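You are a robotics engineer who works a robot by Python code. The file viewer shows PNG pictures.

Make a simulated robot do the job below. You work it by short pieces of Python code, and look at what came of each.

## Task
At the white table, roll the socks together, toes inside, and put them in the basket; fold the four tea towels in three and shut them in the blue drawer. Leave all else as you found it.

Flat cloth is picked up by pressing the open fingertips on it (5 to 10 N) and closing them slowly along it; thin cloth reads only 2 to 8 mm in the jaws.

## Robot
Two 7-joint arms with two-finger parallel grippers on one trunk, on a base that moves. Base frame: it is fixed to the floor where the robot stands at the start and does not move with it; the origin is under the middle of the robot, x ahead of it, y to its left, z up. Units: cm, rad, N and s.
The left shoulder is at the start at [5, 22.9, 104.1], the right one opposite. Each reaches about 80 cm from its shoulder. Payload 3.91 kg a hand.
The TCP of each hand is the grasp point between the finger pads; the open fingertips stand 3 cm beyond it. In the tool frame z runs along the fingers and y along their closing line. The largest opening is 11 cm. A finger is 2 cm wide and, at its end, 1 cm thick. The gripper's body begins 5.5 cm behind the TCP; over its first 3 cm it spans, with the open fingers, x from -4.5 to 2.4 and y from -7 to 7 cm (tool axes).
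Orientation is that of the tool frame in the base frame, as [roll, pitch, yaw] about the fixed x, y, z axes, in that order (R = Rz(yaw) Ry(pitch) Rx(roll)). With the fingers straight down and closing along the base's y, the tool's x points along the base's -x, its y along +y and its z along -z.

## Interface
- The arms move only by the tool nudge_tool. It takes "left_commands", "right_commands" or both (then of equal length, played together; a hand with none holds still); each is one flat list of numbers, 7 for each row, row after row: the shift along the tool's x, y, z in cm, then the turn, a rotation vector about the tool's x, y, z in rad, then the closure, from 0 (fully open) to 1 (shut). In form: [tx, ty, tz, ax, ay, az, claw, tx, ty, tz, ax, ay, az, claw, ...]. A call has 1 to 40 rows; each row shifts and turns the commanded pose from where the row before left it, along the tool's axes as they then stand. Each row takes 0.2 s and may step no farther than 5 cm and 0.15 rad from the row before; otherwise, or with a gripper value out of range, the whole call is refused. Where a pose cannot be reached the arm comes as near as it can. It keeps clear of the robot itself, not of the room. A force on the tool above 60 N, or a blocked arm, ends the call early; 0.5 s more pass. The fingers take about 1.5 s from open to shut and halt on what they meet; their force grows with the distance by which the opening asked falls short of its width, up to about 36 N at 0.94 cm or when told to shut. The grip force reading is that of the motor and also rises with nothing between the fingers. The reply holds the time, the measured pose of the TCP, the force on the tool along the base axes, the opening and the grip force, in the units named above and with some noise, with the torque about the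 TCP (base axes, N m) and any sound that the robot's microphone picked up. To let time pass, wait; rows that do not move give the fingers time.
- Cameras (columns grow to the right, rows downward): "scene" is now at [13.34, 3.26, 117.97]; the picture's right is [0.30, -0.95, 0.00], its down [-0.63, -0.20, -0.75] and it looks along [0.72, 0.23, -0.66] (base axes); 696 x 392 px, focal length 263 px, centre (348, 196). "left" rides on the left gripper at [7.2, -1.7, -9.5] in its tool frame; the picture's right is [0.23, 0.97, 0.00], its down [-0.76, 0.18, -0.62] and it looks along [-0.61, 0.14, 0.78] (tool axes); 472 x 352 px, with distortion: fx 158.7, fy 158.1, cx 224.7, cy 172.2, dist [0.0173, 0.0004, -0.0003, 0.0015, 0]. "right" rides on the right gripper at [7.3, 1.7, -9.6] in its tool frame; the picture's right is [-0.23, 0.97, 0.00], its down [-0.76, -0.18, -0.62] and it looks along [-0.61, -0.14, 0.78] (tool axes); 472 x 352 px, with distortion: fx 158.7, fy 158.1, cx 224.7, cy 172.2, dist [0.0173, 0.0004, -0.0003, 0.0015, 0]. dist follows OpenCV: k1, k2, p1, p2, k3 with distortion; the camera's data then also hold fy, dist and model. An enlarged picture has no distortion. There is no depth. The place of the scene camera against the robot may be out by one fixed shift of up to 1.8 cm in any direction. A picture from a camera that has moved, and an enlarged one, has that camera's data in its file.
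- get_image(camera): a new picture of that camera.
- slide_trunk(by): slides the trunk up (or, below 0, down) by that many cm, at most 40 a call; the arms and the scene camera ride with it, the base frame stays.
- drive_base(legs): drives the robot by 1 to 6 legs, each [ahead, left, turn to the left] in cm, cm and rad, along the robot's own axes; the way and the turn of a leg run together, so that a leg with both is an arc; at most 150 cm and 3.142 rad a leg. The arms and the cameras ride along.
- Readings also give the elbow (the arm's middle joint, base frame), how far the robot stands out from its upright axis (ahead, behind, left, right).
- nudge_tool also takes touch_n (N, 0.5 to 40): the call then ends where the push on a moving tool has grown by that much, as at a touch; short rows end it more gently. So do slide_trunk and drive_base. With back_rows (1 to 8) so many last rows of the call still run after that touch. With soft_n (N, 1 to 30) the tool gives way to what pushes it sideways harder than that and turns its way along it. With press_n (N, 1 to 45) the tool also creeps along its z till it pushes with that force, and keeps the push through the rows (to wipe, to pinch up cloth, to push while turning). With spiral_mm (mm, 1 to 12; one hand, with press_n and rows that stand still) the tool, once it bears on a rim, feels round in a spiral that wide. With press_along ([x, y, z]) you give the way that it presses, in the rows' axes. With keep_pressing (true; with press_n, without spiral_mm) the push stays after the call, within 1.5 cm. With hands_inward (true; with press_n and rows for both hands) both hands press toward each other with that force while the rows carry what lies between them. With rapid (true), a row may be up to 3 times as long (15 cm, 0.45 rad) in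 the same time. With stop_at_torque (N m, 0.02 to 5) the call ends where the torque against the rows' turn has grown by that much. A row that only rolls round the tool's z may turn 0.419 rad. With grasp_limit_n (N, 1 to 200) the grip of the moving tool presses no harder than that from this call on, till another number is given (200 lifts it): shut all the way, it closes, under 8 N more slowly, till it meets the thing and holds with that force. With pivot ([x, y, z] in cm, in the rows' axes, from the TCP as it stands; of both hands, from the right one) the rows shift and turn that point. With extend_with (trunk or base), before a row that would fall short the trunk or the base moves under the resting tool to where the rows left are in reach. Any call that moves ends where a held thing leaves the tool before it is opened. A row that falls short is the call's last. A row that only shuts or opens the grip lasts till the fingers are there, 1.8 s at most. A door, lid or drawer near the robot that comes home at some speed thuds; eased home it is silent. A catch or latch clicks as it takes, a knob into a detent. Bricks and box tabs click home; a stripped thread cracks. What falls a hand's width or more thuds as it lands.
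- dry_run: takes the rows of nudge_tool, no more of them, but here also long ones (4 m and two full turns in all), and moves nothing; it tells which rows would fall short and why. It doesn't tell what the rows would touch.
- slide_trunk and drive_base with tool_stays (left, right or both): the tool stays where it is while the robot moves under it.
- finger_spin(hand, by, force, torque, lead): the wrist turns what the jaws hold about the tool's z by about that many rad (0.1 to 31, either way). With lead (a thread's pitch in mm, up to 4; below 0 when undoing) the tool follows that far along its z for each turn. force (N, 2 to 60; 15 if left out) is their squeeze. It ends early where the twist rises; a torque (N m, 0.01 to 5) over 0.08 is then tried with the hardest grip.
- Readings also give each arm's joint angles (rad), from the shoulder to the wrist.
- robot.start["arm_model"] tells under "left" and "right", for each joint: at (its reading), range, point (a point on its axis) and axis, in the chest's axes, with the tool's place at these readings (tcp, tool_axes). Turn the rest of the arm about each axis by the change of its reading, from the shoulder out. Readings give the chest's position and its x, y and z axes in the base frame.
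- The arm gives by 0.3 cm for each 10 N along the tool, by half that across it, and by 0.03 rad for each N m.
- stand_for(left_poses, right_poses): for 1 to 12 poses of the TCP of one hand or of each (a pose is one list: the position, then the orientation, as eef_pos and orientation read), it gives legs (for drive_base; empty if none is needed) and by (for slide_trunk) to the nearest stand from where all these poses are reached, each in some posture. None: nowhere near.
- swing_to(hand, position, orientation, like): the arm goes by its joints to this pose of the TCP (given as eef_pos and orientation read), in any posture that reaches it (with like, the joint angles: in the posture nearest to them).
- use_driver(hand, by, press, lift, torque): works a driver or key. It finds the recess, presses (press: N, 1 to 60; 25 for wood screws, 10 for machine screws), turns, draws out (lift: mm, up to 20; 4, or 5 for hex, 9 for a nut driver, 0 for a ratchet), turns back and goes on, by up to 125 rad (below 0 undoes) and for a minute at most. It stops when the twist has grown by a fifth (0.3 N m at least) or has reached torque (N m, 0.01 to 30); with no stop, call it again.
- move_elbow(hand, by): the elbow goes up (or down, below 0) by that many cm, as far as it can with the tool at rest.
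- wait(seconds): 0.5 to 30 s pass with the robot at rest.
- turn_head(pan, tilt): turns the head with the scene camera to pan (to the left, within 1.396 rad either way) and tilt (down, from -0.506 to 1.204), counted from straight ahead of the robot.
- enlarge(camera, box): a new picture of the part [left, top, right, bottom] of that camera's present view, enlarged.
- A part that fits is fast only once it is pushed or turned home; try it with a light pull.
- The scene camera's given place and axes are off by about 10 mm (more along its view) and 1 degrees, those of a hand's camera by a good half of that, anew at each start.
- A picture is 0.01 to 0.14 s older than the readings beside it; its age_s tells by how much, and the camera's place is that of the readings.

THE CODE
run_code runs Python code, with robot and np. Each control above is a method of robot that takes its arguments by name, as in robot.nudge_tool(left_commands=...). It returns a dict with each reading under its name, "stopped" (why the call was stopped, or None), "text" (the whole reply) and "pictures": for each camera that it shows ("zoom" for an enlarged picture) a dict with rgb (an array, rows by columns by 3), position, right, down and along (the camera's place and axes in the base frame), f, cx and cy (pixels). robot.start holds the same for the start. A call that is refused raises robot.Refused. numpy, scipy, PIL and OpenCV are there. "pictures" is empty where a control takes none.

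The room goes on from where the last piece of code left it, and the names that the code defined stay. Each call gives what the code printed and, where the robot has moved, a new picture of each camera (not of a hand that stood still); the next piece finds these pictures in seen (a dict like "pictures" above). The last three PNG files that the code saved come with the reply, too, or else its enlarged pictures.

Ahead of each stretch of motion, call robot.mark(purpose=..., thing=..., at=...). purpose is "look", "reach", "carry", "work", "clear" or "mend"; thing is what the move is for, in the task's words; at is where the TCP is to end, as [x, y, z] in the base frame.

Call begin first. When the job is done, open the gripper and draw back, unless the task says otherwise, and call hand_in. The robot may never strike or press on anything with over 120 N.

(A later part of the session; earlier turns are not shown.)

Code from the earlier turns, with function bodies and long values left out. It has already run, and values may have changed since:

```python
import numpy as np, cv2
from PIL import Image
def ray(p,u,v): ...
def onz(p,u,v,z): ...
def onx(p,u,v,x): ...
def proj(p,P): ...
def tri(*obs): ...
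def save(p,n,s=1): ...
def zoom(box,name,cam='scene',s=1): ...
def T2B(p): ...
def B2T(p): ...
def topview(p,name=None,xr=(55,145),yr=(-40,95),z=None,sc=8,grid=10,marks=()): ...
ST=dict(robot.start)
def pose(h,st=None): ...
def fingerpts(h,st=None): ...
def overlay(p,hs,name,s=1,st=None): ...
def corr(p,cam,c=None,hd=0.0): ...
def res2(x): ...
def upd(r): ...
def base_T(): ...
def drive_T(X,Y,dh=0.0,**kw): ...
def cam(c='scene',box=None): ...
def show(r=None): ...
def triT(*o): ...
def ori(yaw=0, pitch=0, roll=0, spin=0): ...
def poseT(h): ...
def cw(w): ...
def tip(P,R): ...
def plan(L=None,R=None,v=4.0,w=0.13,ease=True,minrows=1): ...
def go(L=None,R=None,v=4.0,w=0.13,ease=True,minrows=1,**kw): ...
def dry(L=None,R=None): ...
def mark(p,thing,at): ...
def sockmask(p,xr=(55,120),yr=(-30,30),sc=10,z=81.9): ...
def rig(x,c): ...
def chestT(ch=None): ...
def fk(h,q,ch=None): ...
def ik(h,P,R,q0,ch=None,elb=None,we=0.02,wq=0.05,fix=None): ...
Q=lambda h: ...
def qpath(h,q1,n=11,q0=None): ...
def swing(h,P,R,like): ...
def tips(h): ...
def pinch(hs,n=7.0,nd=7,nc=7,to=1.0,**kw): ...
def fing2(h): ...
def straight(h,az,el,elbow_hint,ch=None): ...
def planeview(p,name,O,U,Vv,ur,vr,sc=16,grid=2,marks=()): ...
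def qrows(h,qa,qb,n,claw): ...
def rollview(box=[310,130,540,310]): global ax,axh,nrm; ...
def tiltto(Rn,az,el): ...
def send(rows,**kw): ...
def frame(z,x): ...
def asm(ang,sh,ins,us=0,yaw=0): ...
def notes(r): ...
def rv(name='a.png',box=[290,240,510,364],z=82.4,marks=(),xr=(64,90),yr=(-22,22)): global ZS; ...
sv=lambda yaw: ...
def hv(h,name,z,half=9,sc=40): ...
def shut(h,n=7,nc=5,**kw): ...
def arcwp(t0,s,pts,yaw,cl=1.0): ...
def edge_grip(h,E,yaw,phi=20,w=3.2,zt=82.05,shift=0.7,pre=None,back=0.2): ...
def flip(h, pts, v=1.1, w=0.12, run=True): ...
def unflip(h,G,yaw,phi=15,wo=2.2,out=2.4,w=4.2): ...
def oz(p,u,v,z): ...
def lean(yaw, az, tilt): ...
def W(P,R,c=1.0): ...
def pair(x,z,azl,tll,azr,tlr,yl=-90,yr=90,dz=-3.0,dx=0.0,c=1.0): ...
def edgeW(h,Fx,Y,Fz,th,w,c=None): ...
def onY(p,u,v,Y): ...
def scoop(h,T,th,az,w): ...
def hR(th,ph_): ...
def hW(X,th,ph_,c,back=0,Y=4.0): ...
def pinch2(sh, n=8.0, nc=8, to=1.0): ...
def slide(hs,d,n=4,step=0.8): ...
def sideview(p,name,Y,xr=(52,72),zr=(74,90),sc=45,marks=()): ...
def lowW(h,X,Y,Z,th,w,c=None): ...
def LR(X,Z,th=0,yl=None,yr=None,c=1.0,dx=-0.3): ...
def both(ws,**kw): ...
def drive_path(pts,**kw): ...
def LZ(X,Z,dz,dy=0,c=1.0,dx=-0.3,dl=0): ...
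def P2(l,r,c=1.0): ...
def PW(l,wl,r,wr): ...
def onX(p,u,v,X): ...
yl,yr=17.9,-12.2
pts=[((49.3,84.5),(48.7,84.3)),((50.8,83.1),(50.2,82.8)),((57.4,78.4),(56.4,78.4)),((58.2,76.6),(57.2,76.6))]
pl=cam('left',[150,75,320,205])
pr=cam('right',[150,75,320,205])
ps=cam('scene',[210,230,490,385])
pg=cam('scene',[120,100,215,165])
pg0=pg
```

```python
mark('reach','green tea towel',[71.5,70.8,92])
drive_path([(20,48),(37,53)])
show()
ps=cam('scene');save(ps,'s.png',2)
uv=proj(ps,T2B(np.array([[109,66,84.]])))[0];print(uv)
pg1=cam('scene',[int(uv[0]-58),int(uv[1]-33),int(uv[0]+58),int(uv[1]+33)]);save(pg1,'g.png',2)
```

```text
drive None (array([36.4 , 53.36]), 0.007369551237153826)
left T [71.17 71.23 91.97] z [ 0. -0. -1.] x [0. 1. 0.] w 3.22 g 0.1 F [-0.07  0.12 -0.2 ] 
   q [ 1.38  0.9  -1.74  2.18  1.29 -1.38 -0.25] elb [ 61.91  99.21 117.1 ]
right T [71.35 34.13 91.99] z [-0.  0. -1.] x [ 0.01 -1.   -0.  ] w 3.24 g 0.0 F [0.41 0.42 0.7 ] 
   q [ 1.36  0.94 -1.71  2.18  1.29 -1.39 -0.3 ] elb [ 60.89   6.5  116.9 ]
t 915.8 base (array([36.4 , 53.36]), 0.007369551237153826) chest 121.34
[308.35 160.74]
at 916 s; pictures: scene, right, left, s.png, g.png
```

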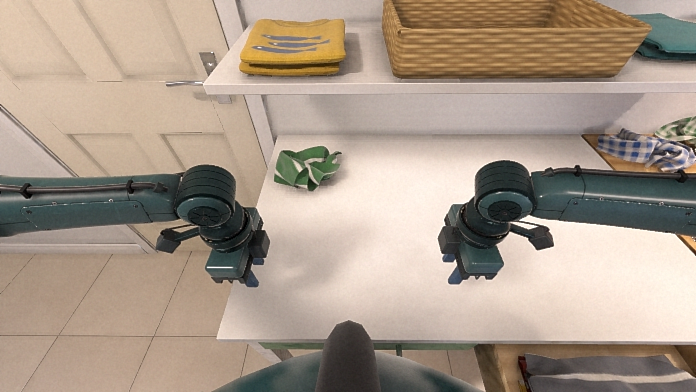

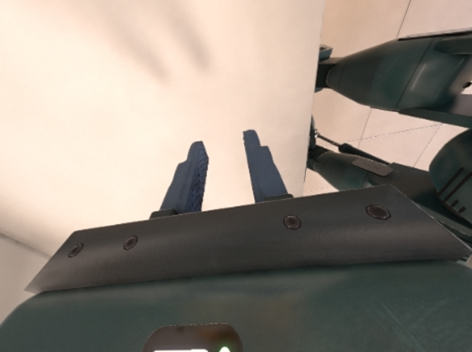

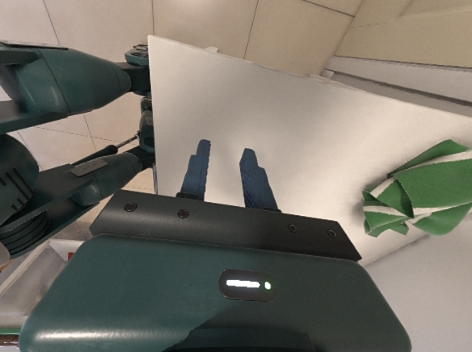

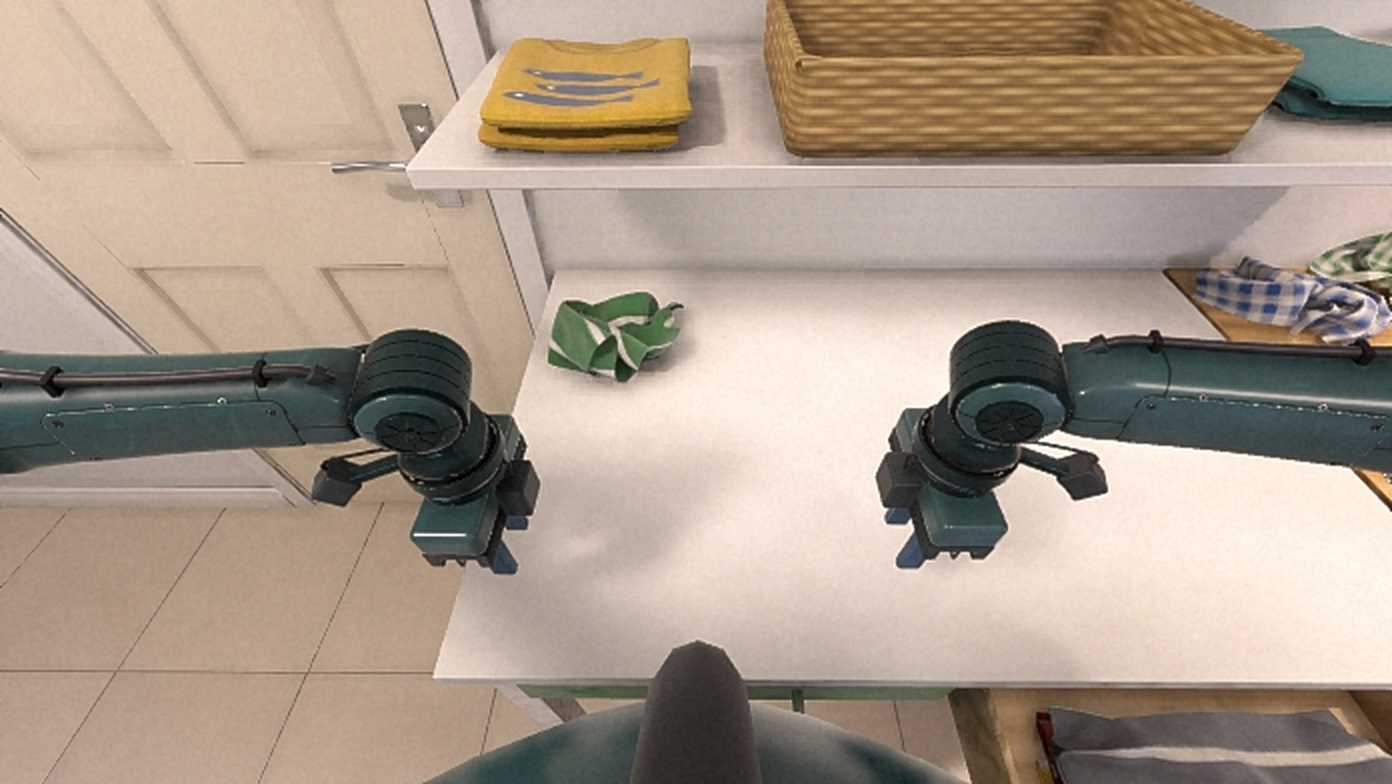

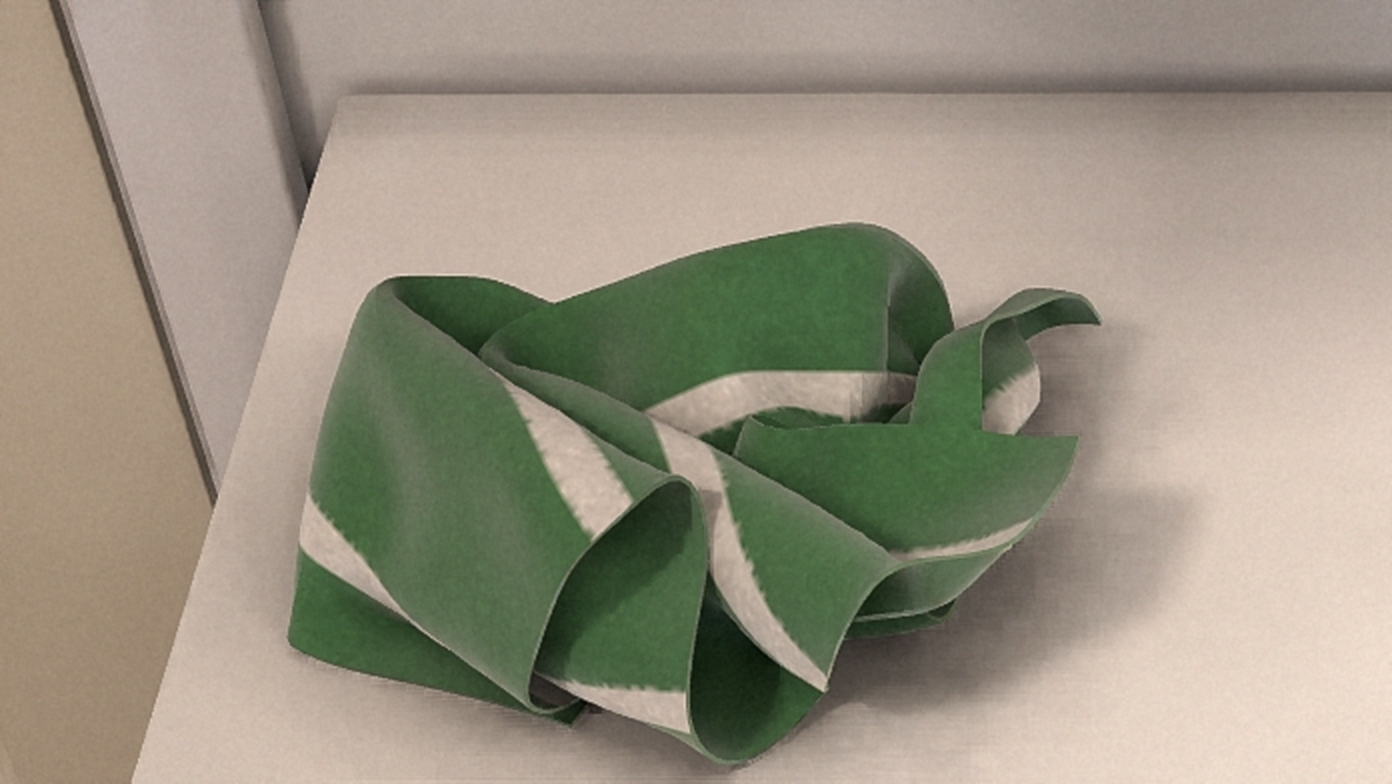

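```python
def t2(a,b): return triT((pg0,a[0]/1.5,a[1]/1.5),(pg1,b[0]/2,b[1]/2))
F=dict(B=((716,277),(1077,436)),C=((839,222),(1100,323)),kink=((500,263),(750,418)),Bs=((644,325),(1028,525)),Bs2=((617,355),(1008,546)),Cs=((764,250),(1035,378)),loop=((380,286),(680,477)),A=((378,463),(573,725)),s4=((538,441),(825,688)),low=((470,486),(735,765)),Ctop=((785,196),(1040,289)),Cfold=((680,215),(985,322)),far=((590,143),(850,224)),farL=((285,179),(400,277)))
for k,(a,b) in F.items(): print(k,t2(a,b))
pl=cam('left',[340,125,472,250]);save(pl,'l.png',2.5)
print(robot.start['arm_model']['left'] if 0 else '', [k for k in ST if 'chest' in k], ST.get('chest_position'))
```

```text
B (array([105.45,  56.5 ,  85.93]), array([0.03, 0.03]))
C (array([113.14,  56.17,  83.05]), array([0.03, 0.03]))
kink (array([105.74,  64.21,  86.3 ]), array([0.01, 0.01]))
Bs (array([102.11,  57.52,  86.23]), array([0., 0.]))
Bs2 (array([101.07,  58.01,  86.13]), array([0.33, 0.33]))
Cs (array([110.33,  57.73,  83.65]), array([0.06, 0.06]))
loop (array([101.36,  65.13,  88.4 ]), array([0.01, 0.01]))
A (array([100.06,  68.32,  81.81]), array([0.03, 0.03]))
s4 (array([100.46,  62.37,  82.55]), array([0.04, 0.04]))
low (array([98.74, 64.38, 81.85]), array([0.03, 0.03]))
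Ctop (array([113.  ,  57.67,  84.3 ]), array([0.03, 0.03]))
Cfold (array([108.64,  58.81,  86.56]), array([0.17, 0.17]))
far (array([110.41,  62.03,  88.29]), array([0.05, 0.05]))
farL (array([109.03,  72.78,  87.78]), array([0.09, 0.09]))
 ['chest position', 'chest axes'] None
at 916 s; pictures: l.png
```

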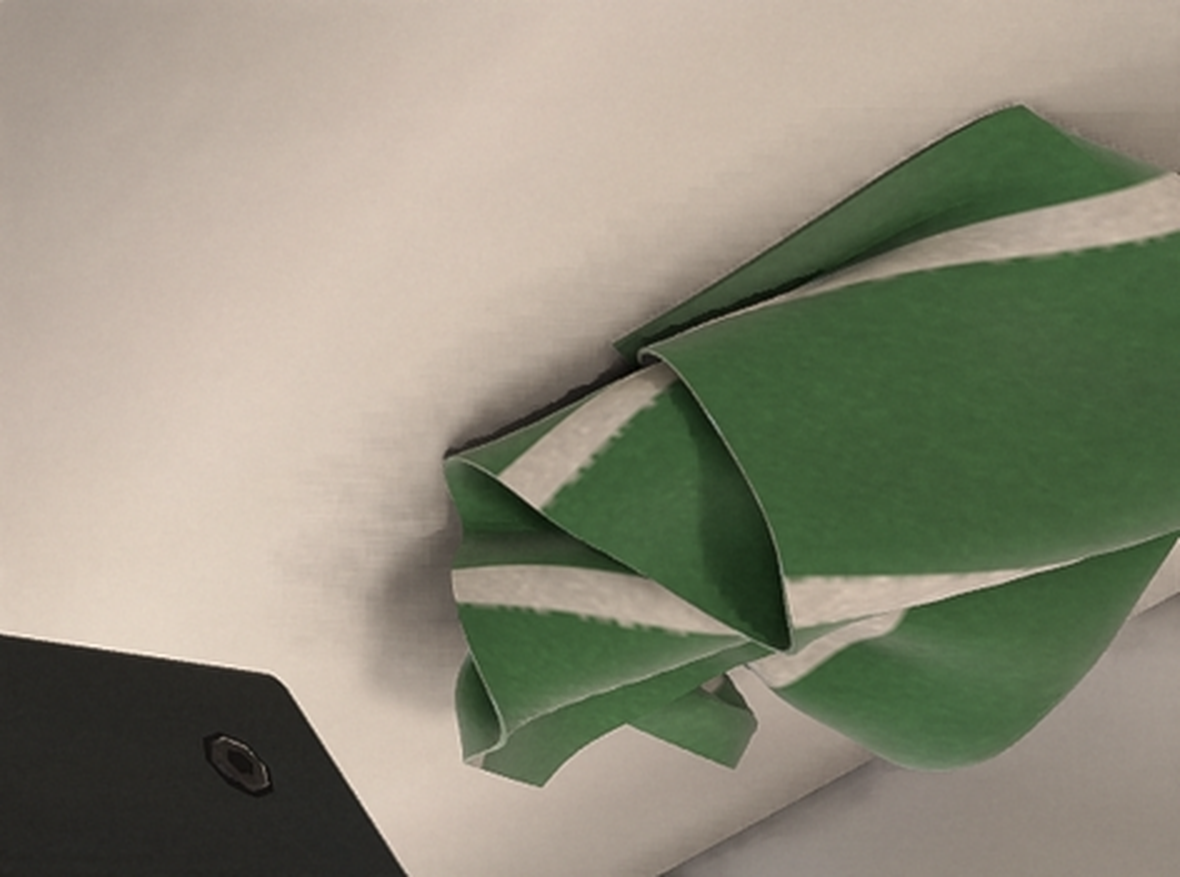

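```python
RB=lean(-30,60,57);dB=RB[:,2];print(RB.round(2))
Bp=np.array([105.45-0.6,56.5-0.8,85.9])
Rw=[W([83,40,93],lean(30,60,30),cw(3.4)),W(Bp-6*dB,RB,cw(3.4)),W(Bp+0.6*dB,RB,cw(3.4))]
r=dry(R=Rw)
RC=lean(-180,-10,52)
for RC in [lean(-180,-10,52),lean(0,-10,52)]:
    Lw=[W([85,66,95],lean(-135 if RC[0,0]>0 else -45,0,25),cw(3.4)),W([108,58,89],RC,cw(3.4)),W([113,57,83],RC,cw(3.4))]
    r=dry(L=Lw)
print(ST['chest position'])
```

```text
[[-0.87  0.27  0.42]
 [ 0.5   0.47  0.73]
 [-0.    0.84 -0.54]]
every row is in reach
left hand would fall short: row 15 (row 15: the arm is stretched; short by 0.9 cm and 0.0 rad; the last pose is in reach with the trunk moved by -5.0 cm; with extend_with the robot looks for a place from which the rows are in reach)
left hand would fall short: row 15 (row 15: the arm is stretched; short by 0.9 cm and 0.0 rad; the last pose is in reach with the trunk moved by -5.0 cm; with extend_with the robot looks for a place from which the rows are in reach)
[23.44, 60.25, 121.34]
at 916 s; pictures: scene
```

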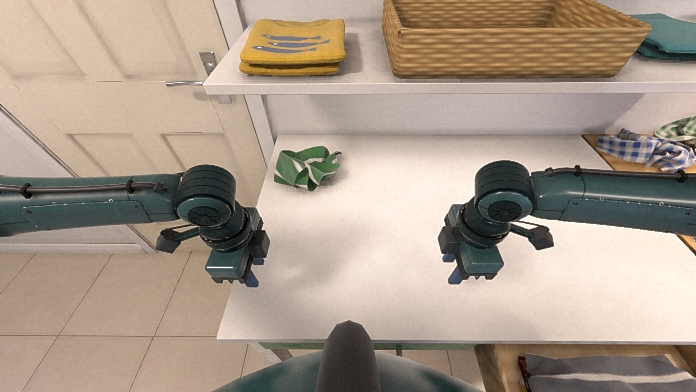

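```python
mark('reach','green tea towel',Bp-8*dB)
upd(robot.slide_trunk(by=-6.5,tool_stays='both'))
Rw=[W([85,39,92],lean(25,60,32),cw(3.4)),W(Bp-5*dB,RB,cw(3.4))]
r=dry(R=Rw)
if 'every row' in r['text']: go(R=Rw,v=3.5)
show()
pr=cam('right');save(pr,'a.png',2)
ps=cam('scene');uv=proj(ps,T2B(np.array([[106,60,85.]])))[0]
pg2=cam('scene',[int(uv[0]-58),int(uv[1]-33),int(uv[0]+58),int(uv[1]+33)]);save(pg2,'g.png',2)
```

```text
every row is in reach
left T [71.2  71.21 92.01] z [ 0. -0. -1.] x [ 0.  1. -0.] w 3.22 g 0.1 F [-0.12 -0.07  0.  ] 
   q [ 1.5   0.93 -1.64  2.24  1.46 -1.5  -0.25] elb [ 61.72  99.77 113.3 ]
right T [101.51  49.9   90.18] z [ 0.42  0.73 -0.54] x [-0.87  0.5   0.  ] w 3.24 g 0.1 F [-0.87  1.13  0.4 ] 
   q [ 1.16  0.41 -1.29  1.09  1.8  -0.63  0.82] elb [ 68.51  19.83 103.7 ]
t 921.8 base (array([36.46, 53.37]), 0.0053695512371538245) chest 114.84
at 922 s; pictures: scene, right, a.png, g.png
```

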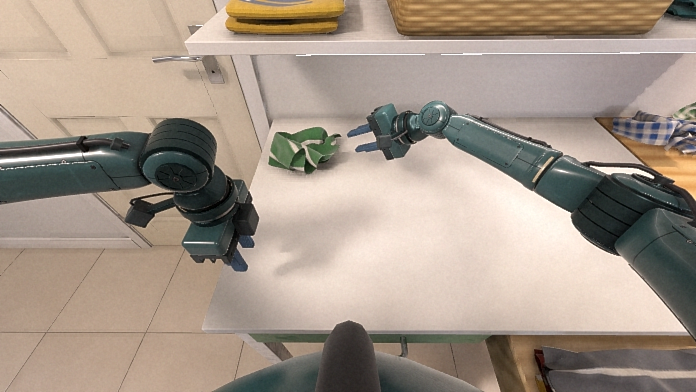

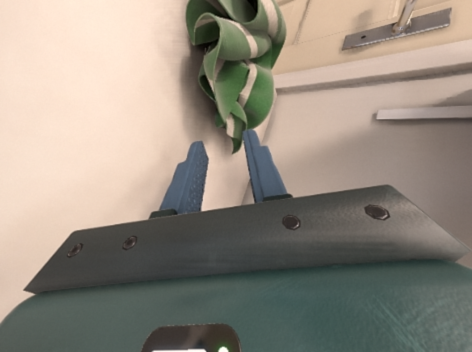

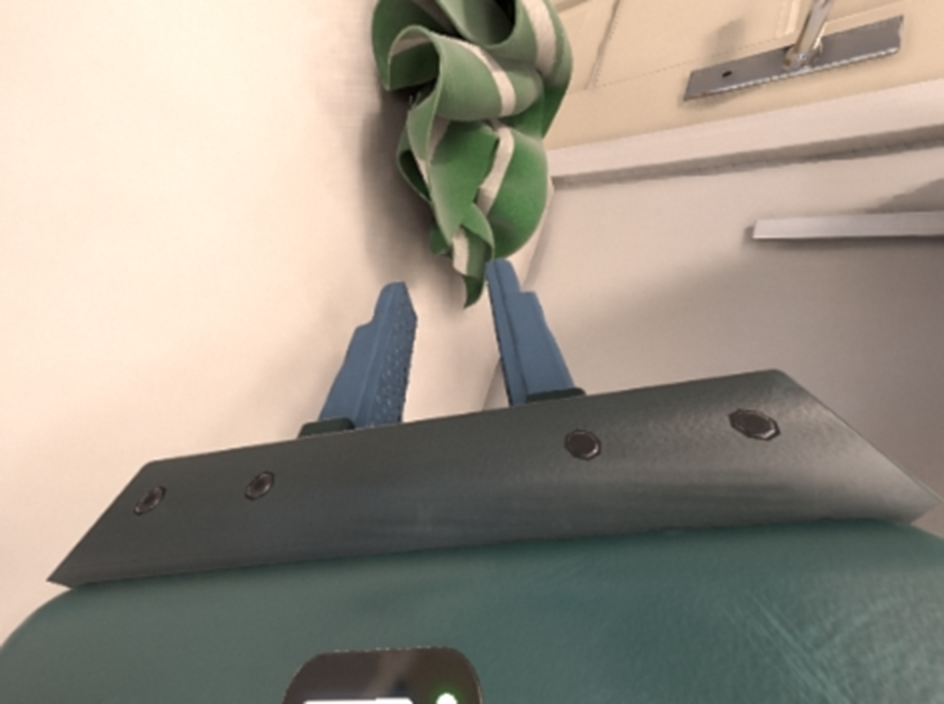

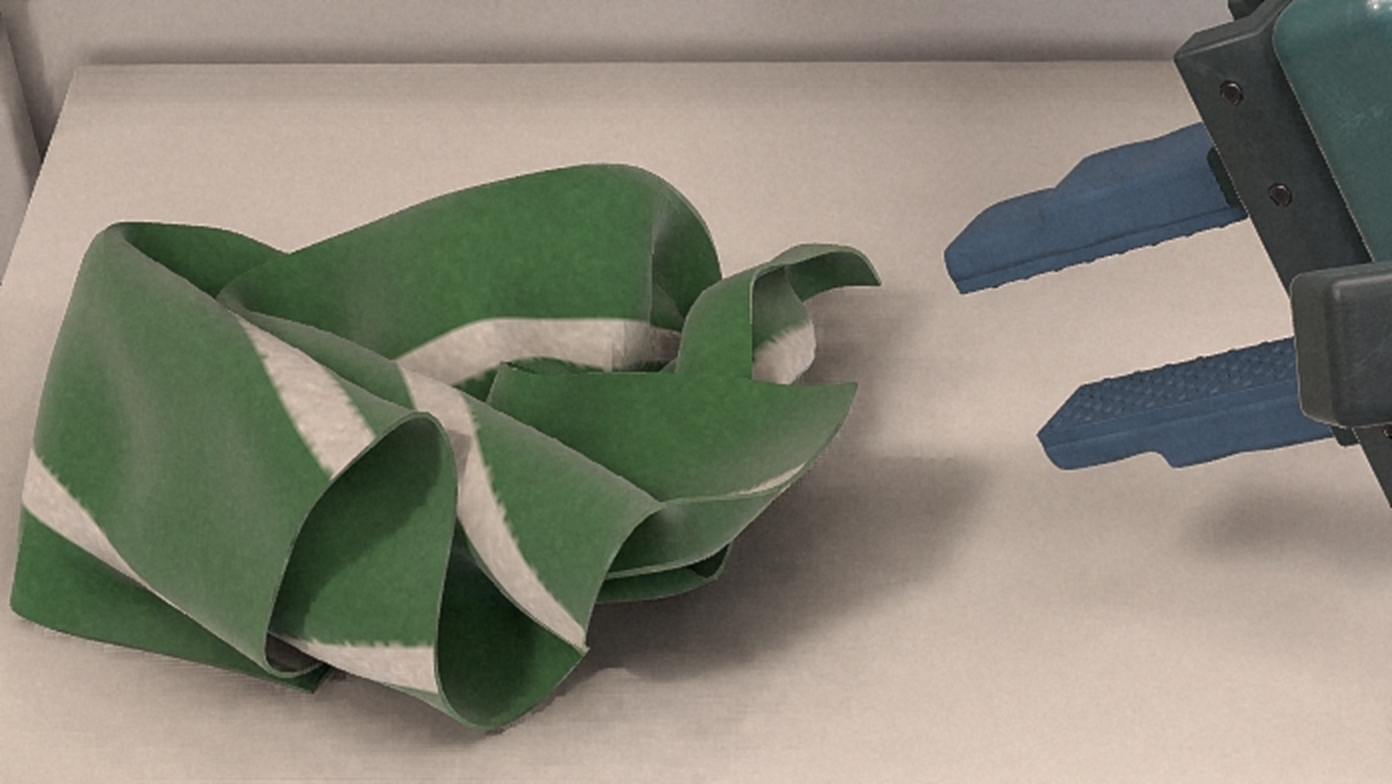

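```python
prz=cam('right',[170,10,300,170])
im=Image.fromarray(prz['rgb']).resize((prz['rgb'].shape[1]*3,prz['rgb'].shape[0]*3),Image.LANCZOS);a=np.array(im)
for nm,P in dict(B=Bp,C=[112.55,55.4,83.05],kink=[105.1,63.4,86.3],Bs=[101.5,56.7,86.2]).items():
    u,v=proj(prz,T2B(np.array([P],float)))[0]*3;cv2.drawMarker(a,(int(u),int(v)),(255,0,0),cv2.MARKER_CROSS,14,1);cv2.putText(a,nm,(int(u)+5,int(v)-5),0,0.6,(255,0,0),1)
save(np.rot90(a,1).copy(),'a.png');print(a.shape)
# fingertip check in the scene picture
p,R=poseT('right');w=ST['right_width']
for s in(1,-1):
  for x in(1,-1):
    q=p+3.5*R[:,2]+s*w/2*R[:,1]+x*0.9*R[:,0];print(s,x,proj(pg2,T2B(q[None]))[0]*2)
```

```text
(1053, 1416, 3)
1 1 [981.3  324.93]
1 -1 [1024.02  279.15]
-1 1 [1054.42  456.02]
-1 -1 [1095.1   409.21]
at 922 s; pictures: a.png
```

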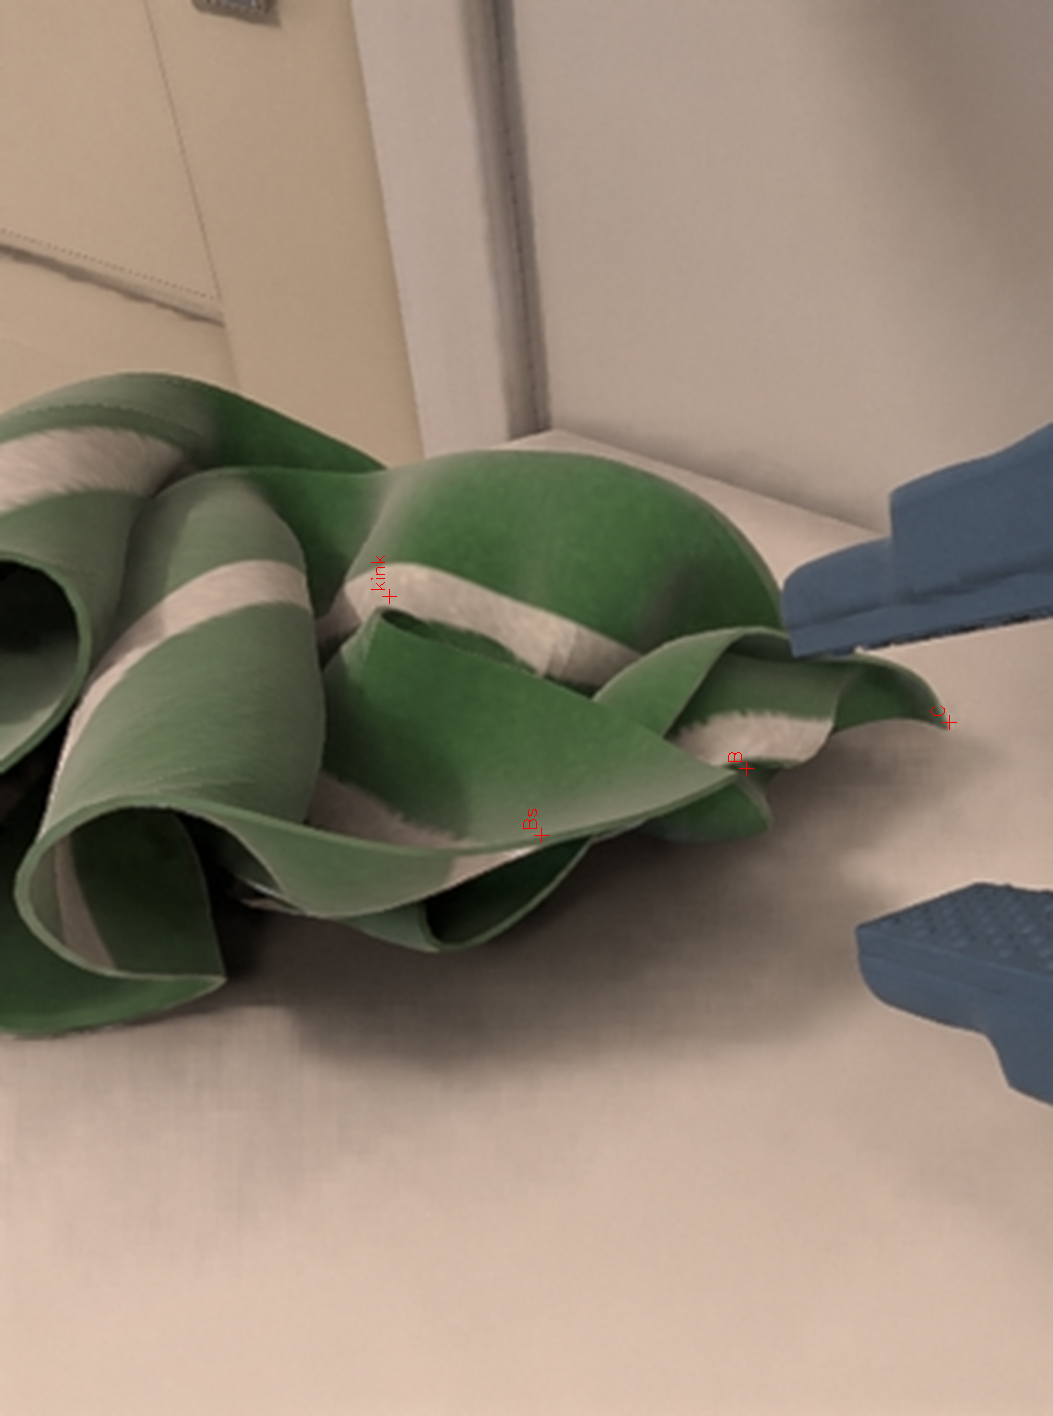

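```python
tg=Bp+0.9*dB+0.35*RB[:,0]
mark('reach','green tea towel',tg-3*dB)
go(R=[W(tg,RB,cw(3.0))],v=1.6)
save(np.rot90(cam('right',[150,50,310,210])['rgb'],1).copy(),'a.png',1.5)
go(R=[W(tg,RB,1.0)],minrows=4,ease=False)
upd(robot.wait(seconds=0.5))
show()
save(np.rot90(cam('right',[150,50,310,210])['rgb'],1).copy(),'b.png',1.5)
pg2=cam('scene',[int(uv[0]-58),int(uv[1]-33),int(uv[0]+58),int(uv[1]+33)]);save(pg2,'g.png',2)
```

```text
left T [71.2  71.23 92.  ] z [ 0. -0. -1.] x [ 0.  1. -0.] w 3.22 g 0.1 F [ 0.   0.  -0.1] 
   q [ 1.5   0.93 -1.64  2.24  1.46 -1.5  -0.25] elb [ 61.72  99.77 113.3 ]
right T [103.64  54.36  87.03] z [ 0.42  0.72 -0.54] x [-0.86  0.5  -0.  ] w 0.17 g 35.8 F [-0.48  1.04  0.3 ] 
   q [ 1.13  0.2  -1.24  0.8   1.83 -0.62  0.67] elb [ 69.7   26.22 102.4 ]
t 925.0 base (array([36.46, 53.37]), 0.0053695512371538245) chest 114.84
at 925 s; pictures: scene, right, a.png, b.png, g.png
```

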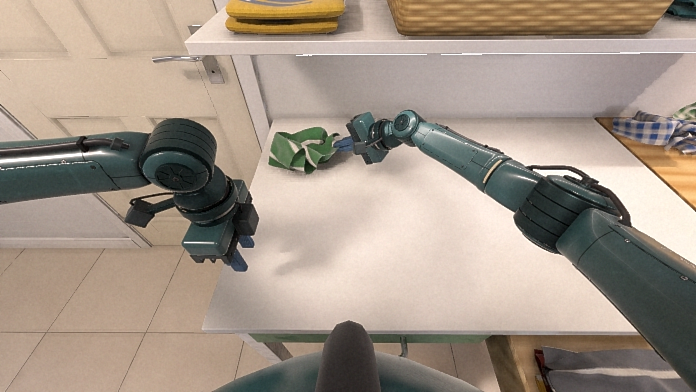

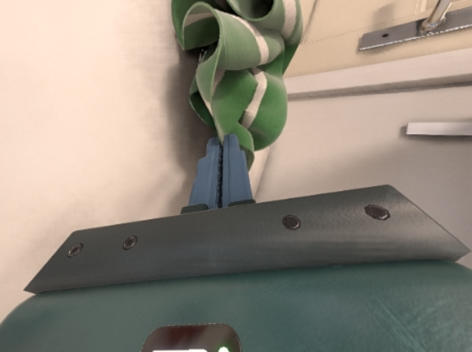

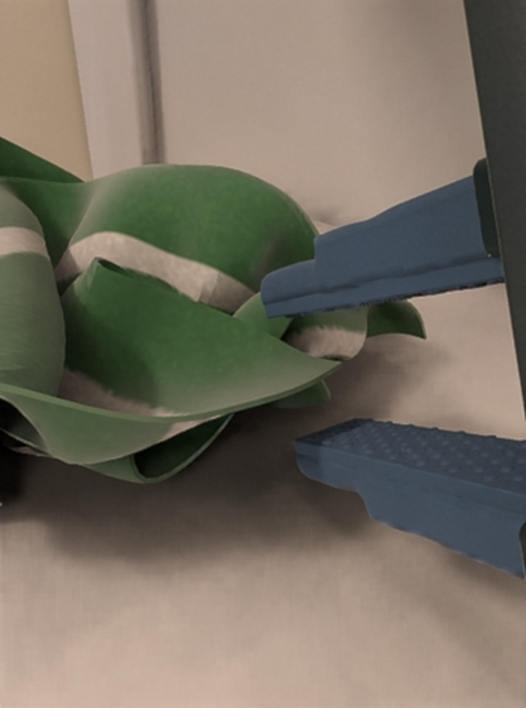

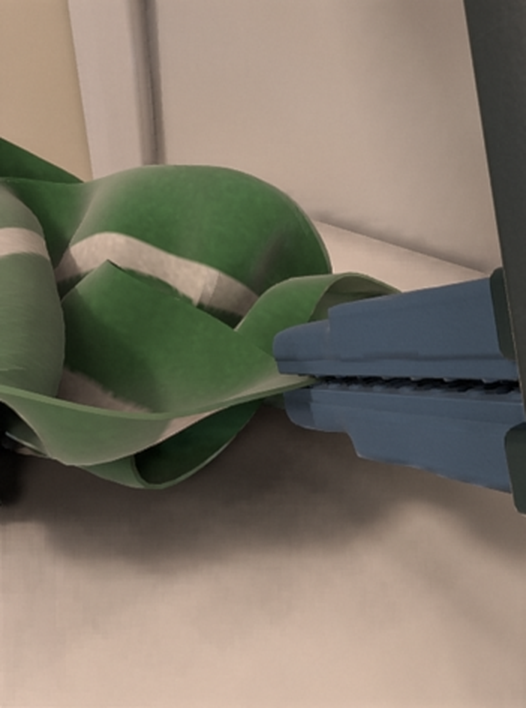

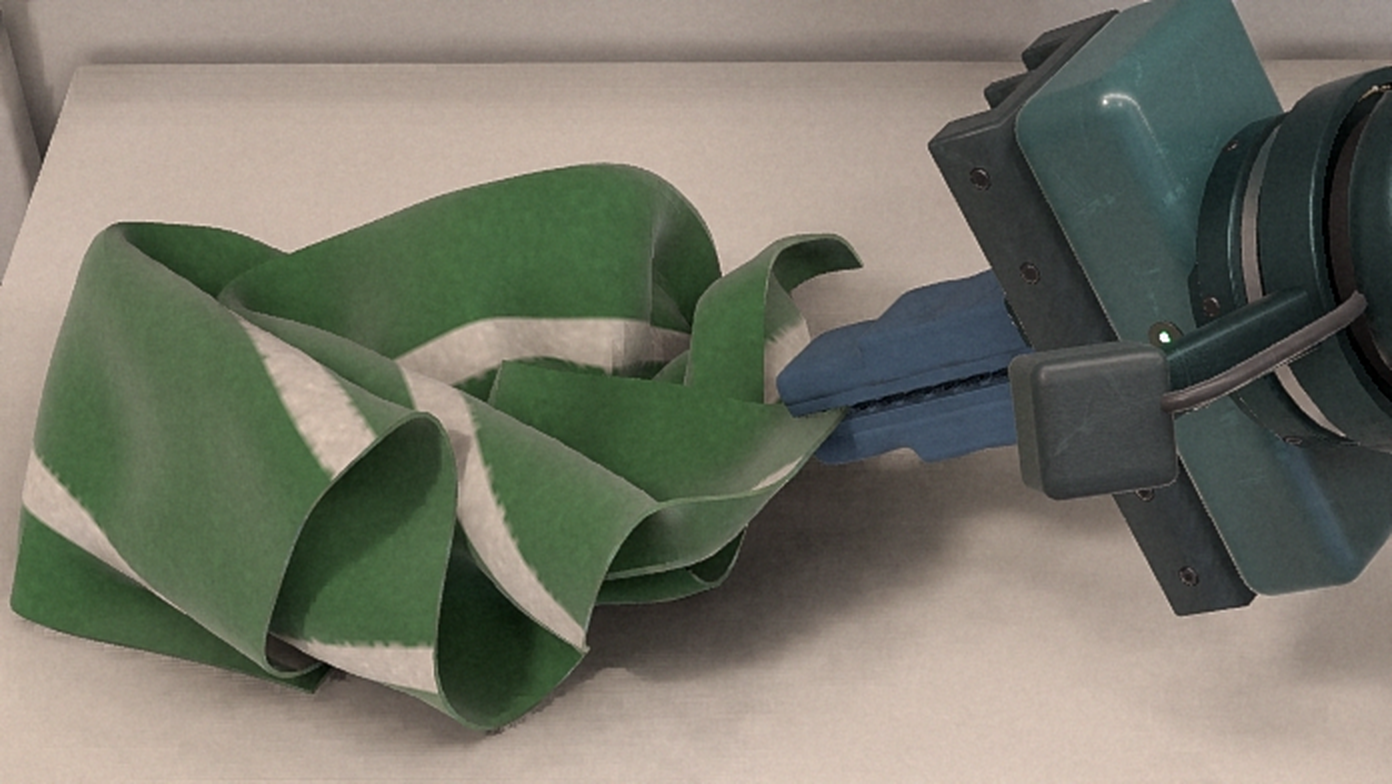

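```python
mark('work','green tea towel',[93,45,90])
Rw=[W([101,52,87.5],lean(-28,60,54)),W([94,47.5,88],lean(-20,58,48))]
r=dry(R=Rw)
if 'every row' in r['text']: go(R=Rw,v=1.6,w=0.06)
show()
pr=cam('right',[110,0,350,200]);save(np.rot90(pr['rgb'],1).copy(),'b.png',2)
uv=proj(cam('scene'),T2B(np.array([[103,60,84.]])))[0]
pg3=cam('scene',[int(uv[0]-64),int(uv[1]-36),int(uv[0]+64),int(uv[1]+36)]);save(pg3,'g.png',2)
```

```text
every row is in reach
left T [71.2  71.23 91.99] z [ 0. -0. -1.] x [ 0.  1. -0.] w 3.22 g 0.1 F [-0.02 -0.1  -0.1 ] 
   q [ 1.5   0.93 -1.64  2.24  1.46 -1.5  -0.25] elb [ 61.72  99.77 113.3 ]
right T [92.85 45.63 90.06] z [ 0.39  0.63 -0.67] x [-0.9   0.4  -0.15] w 0.17 g 35.4 F [-0.21  0.87  0.6 ] 
   q [ 1.24  0.71 -1.49  1.59  1.48 -0.62  1.15] elb [ 65.1  11.8 107. ]
t 927.6 base (array([36.46, 53.37]), 0.007369551237153826) chest 114.83
at 928 s; pictures: scene, right, b.png, g.png
```

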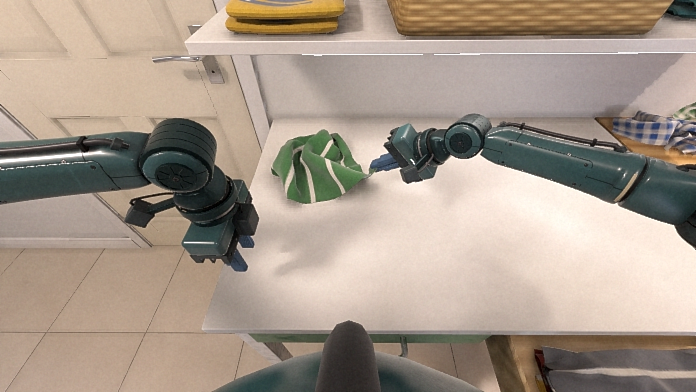

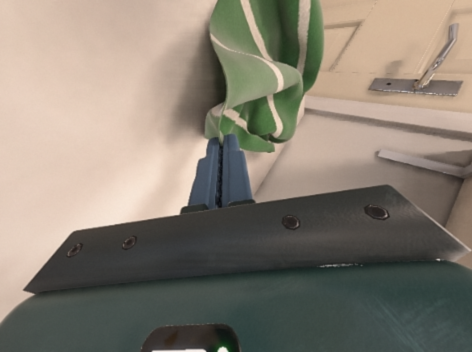

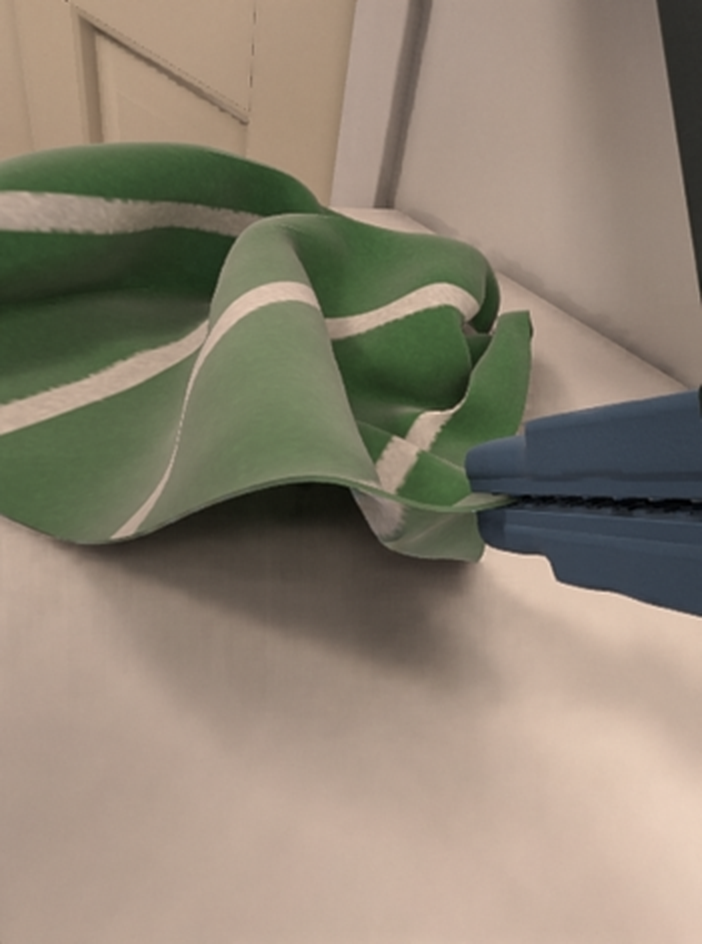

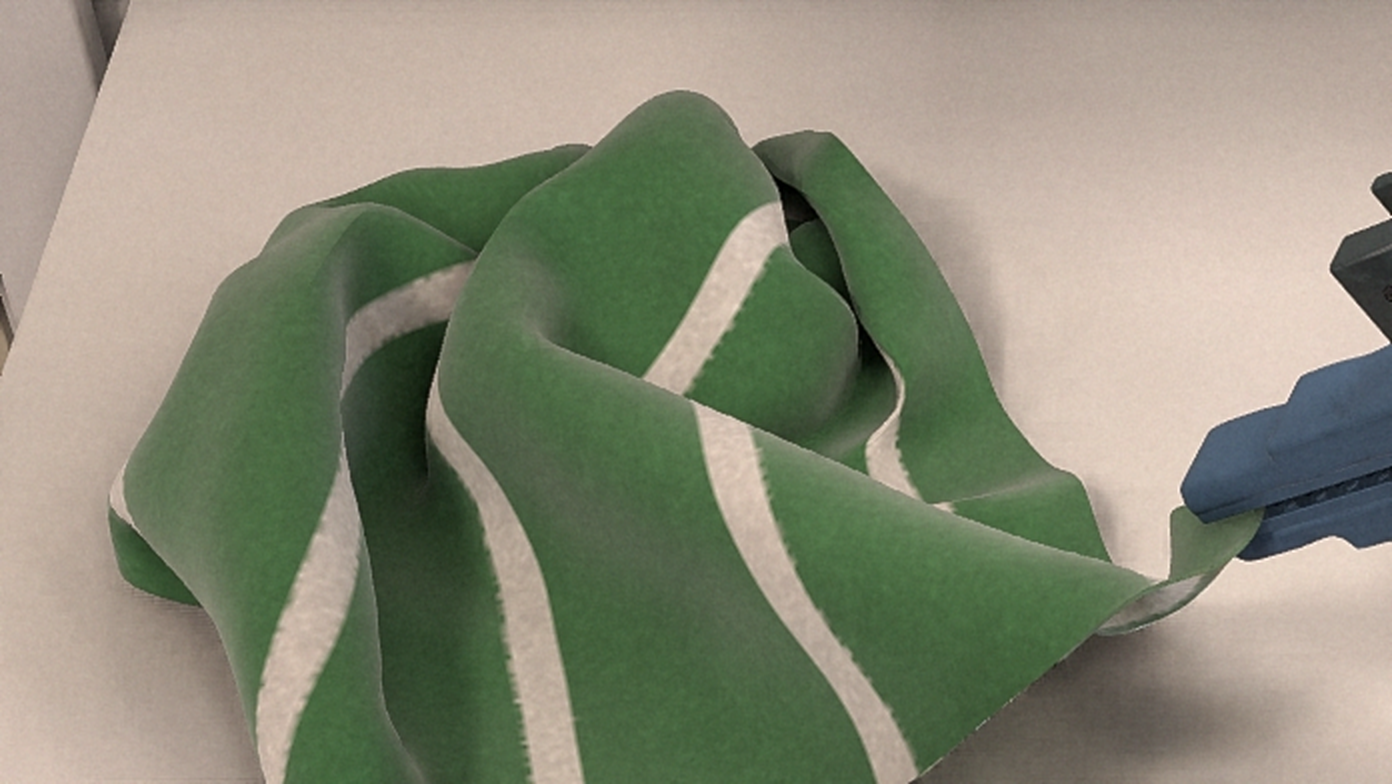

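```python
prz=cam('right',[235,115,305,175]);save(np.rot90(prz['rgb'],1).copy(),'b.png',2)
pz=cam('scene',[310,122,366,166]);save(pz,'g.png',2)
pz2=cam('scene',[260,120,400,215]);save(pz2,'h.png',2)
```

```text
at 928 s; pictures: b.png, g.png, h.png
```

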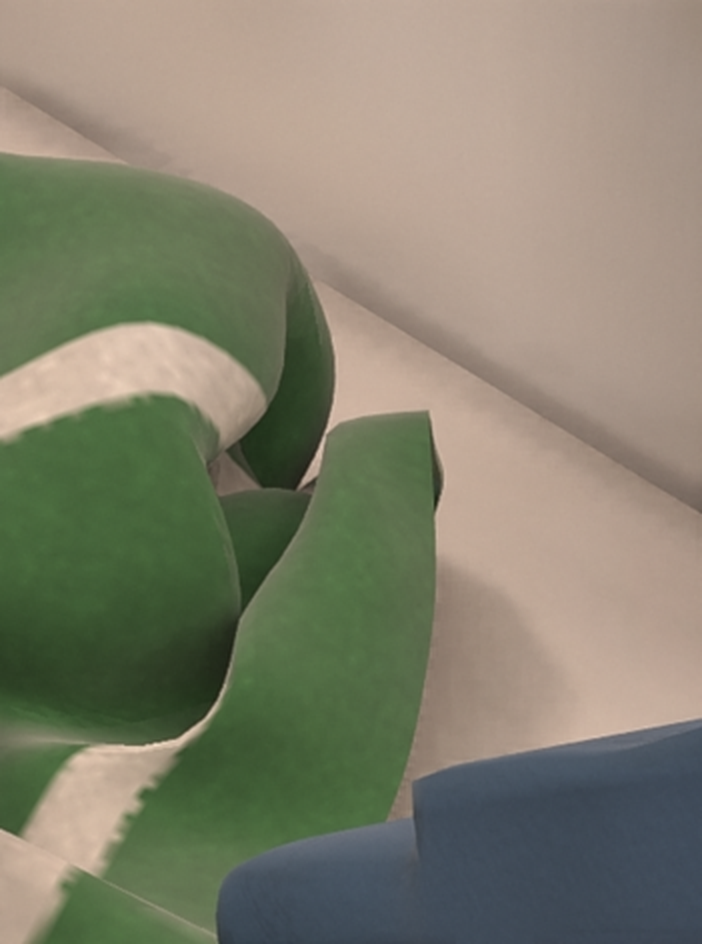

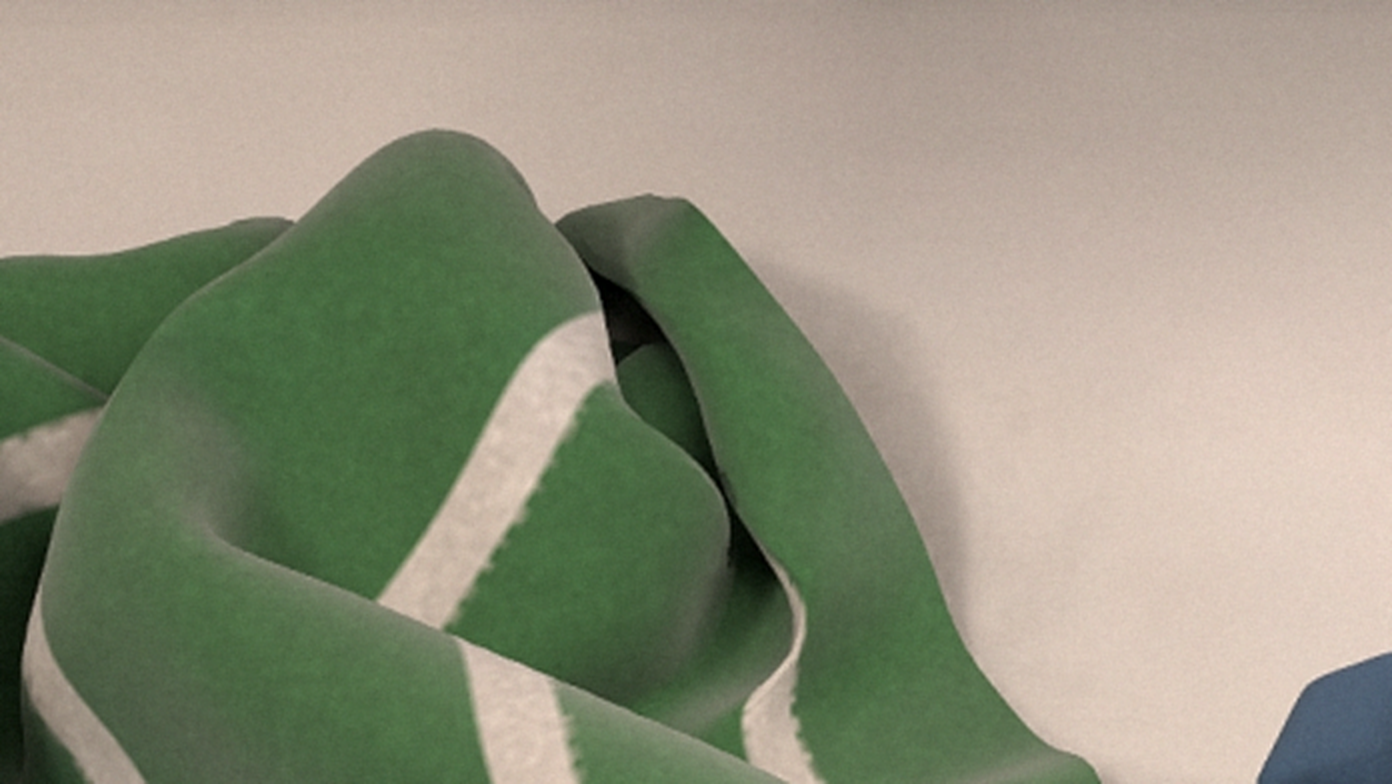

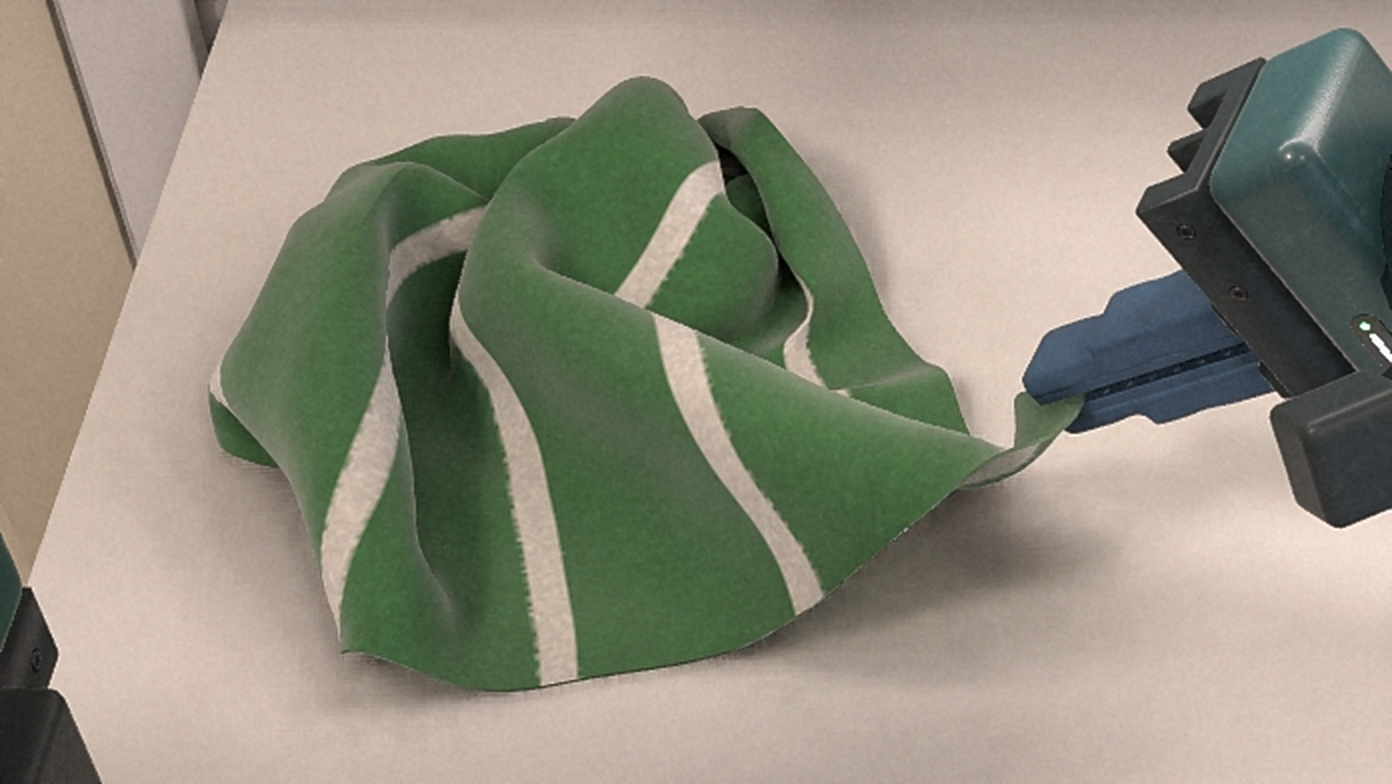

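```python
def rot(p,x,y,s): return (p,p['rgb'].shape[1]-1-y/s,x/s)
print('bend outer',triT((pz,687/2,200/2),rot(prz,428,412,2)))
print('bend inner',triT((pz,630/2,240/2),rot(prz,330,433,2)))
print('stripe top',triT((pz,785/2,570/2),rot(prz,238,625,2)))
print('low pt',triT((pg3,1105/2,600/2),rot(pr,482,560,2)))
for u,v in[(1078,478),(990,385),(950,295)]: print(oz(pg3,u/2,v/2,82.5),oz(pg3,u/2,v/2,84))
print(tips('right'))
```

```text
bend outer (array([111.86,  57.24,  85.11]), array([0.09, 0.09]))
bend inner (array([111.24,  58.28,  84.42]), array([0.43, 0.43]))
stripe top (array([104.89,  55.55,  83.55]), array([0.03, 0.03]))
low pt (array([101.72,  50.2 ,  77.93]), array([0.29, 0.29]))
[101.7  51.   82.5] [100.   51.1  84. ]
[105.1  53.1  82.5] [103.3  53.2  84. ]
[108.7  54.2  82.5] [106.8  54.1  84. ]
[94.03 47.53 88.05]
at 928 s; pictures: none, as the robot has not moved
```

```python
mark('work','green tea towel',[81,40,87.5])
Rw=[W([88,44.3,86.3],lean(-20,52,45)),W([81.5,41,85.3],lean(-20,48,42))]
r=dry(R=Rw)
if 'every row' in r['text']: go(R=Rw,v=1.6,w=0.06)
show()
pr=cam('right',[110,0,350,200]);save(np.rot90(pr['rgb'],1).copy(),'b.png',2)
pz=cam('scene',[255,120,435,240]);save(pz,'g.png',2)
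```

```text
every row is in reach
left T [71.2  71.23 92.  ] z [ 0. -0. -1.] x [-0.  1. -0.] w 3.22 g 0.0 F [-0.14 -0.17 -0.1 ] 
   q [ 1.5   0.93 -1.64  2.24  1.46 -1.5  -0.25] elb [ 61.72  99.77 113.3 ]
right T [80.14 39.41 87.6 ] z [ 0.44  0.5  -0.75] x [-0.88  0.41 -0.25] w 0.17 g 35.6 F [-0.23  0.77  0.6 ] 
   q [ 1.16  1.06 -1.57  2.14  0.92 -0.69  1.62] elb [ 57.2   4.4 108.1]
t 930.3 base (array([36.46, 53.37]), 0.007369551237153826) chest 114.83
at 930 s; pictures: scene, right, b.png, g.png
```

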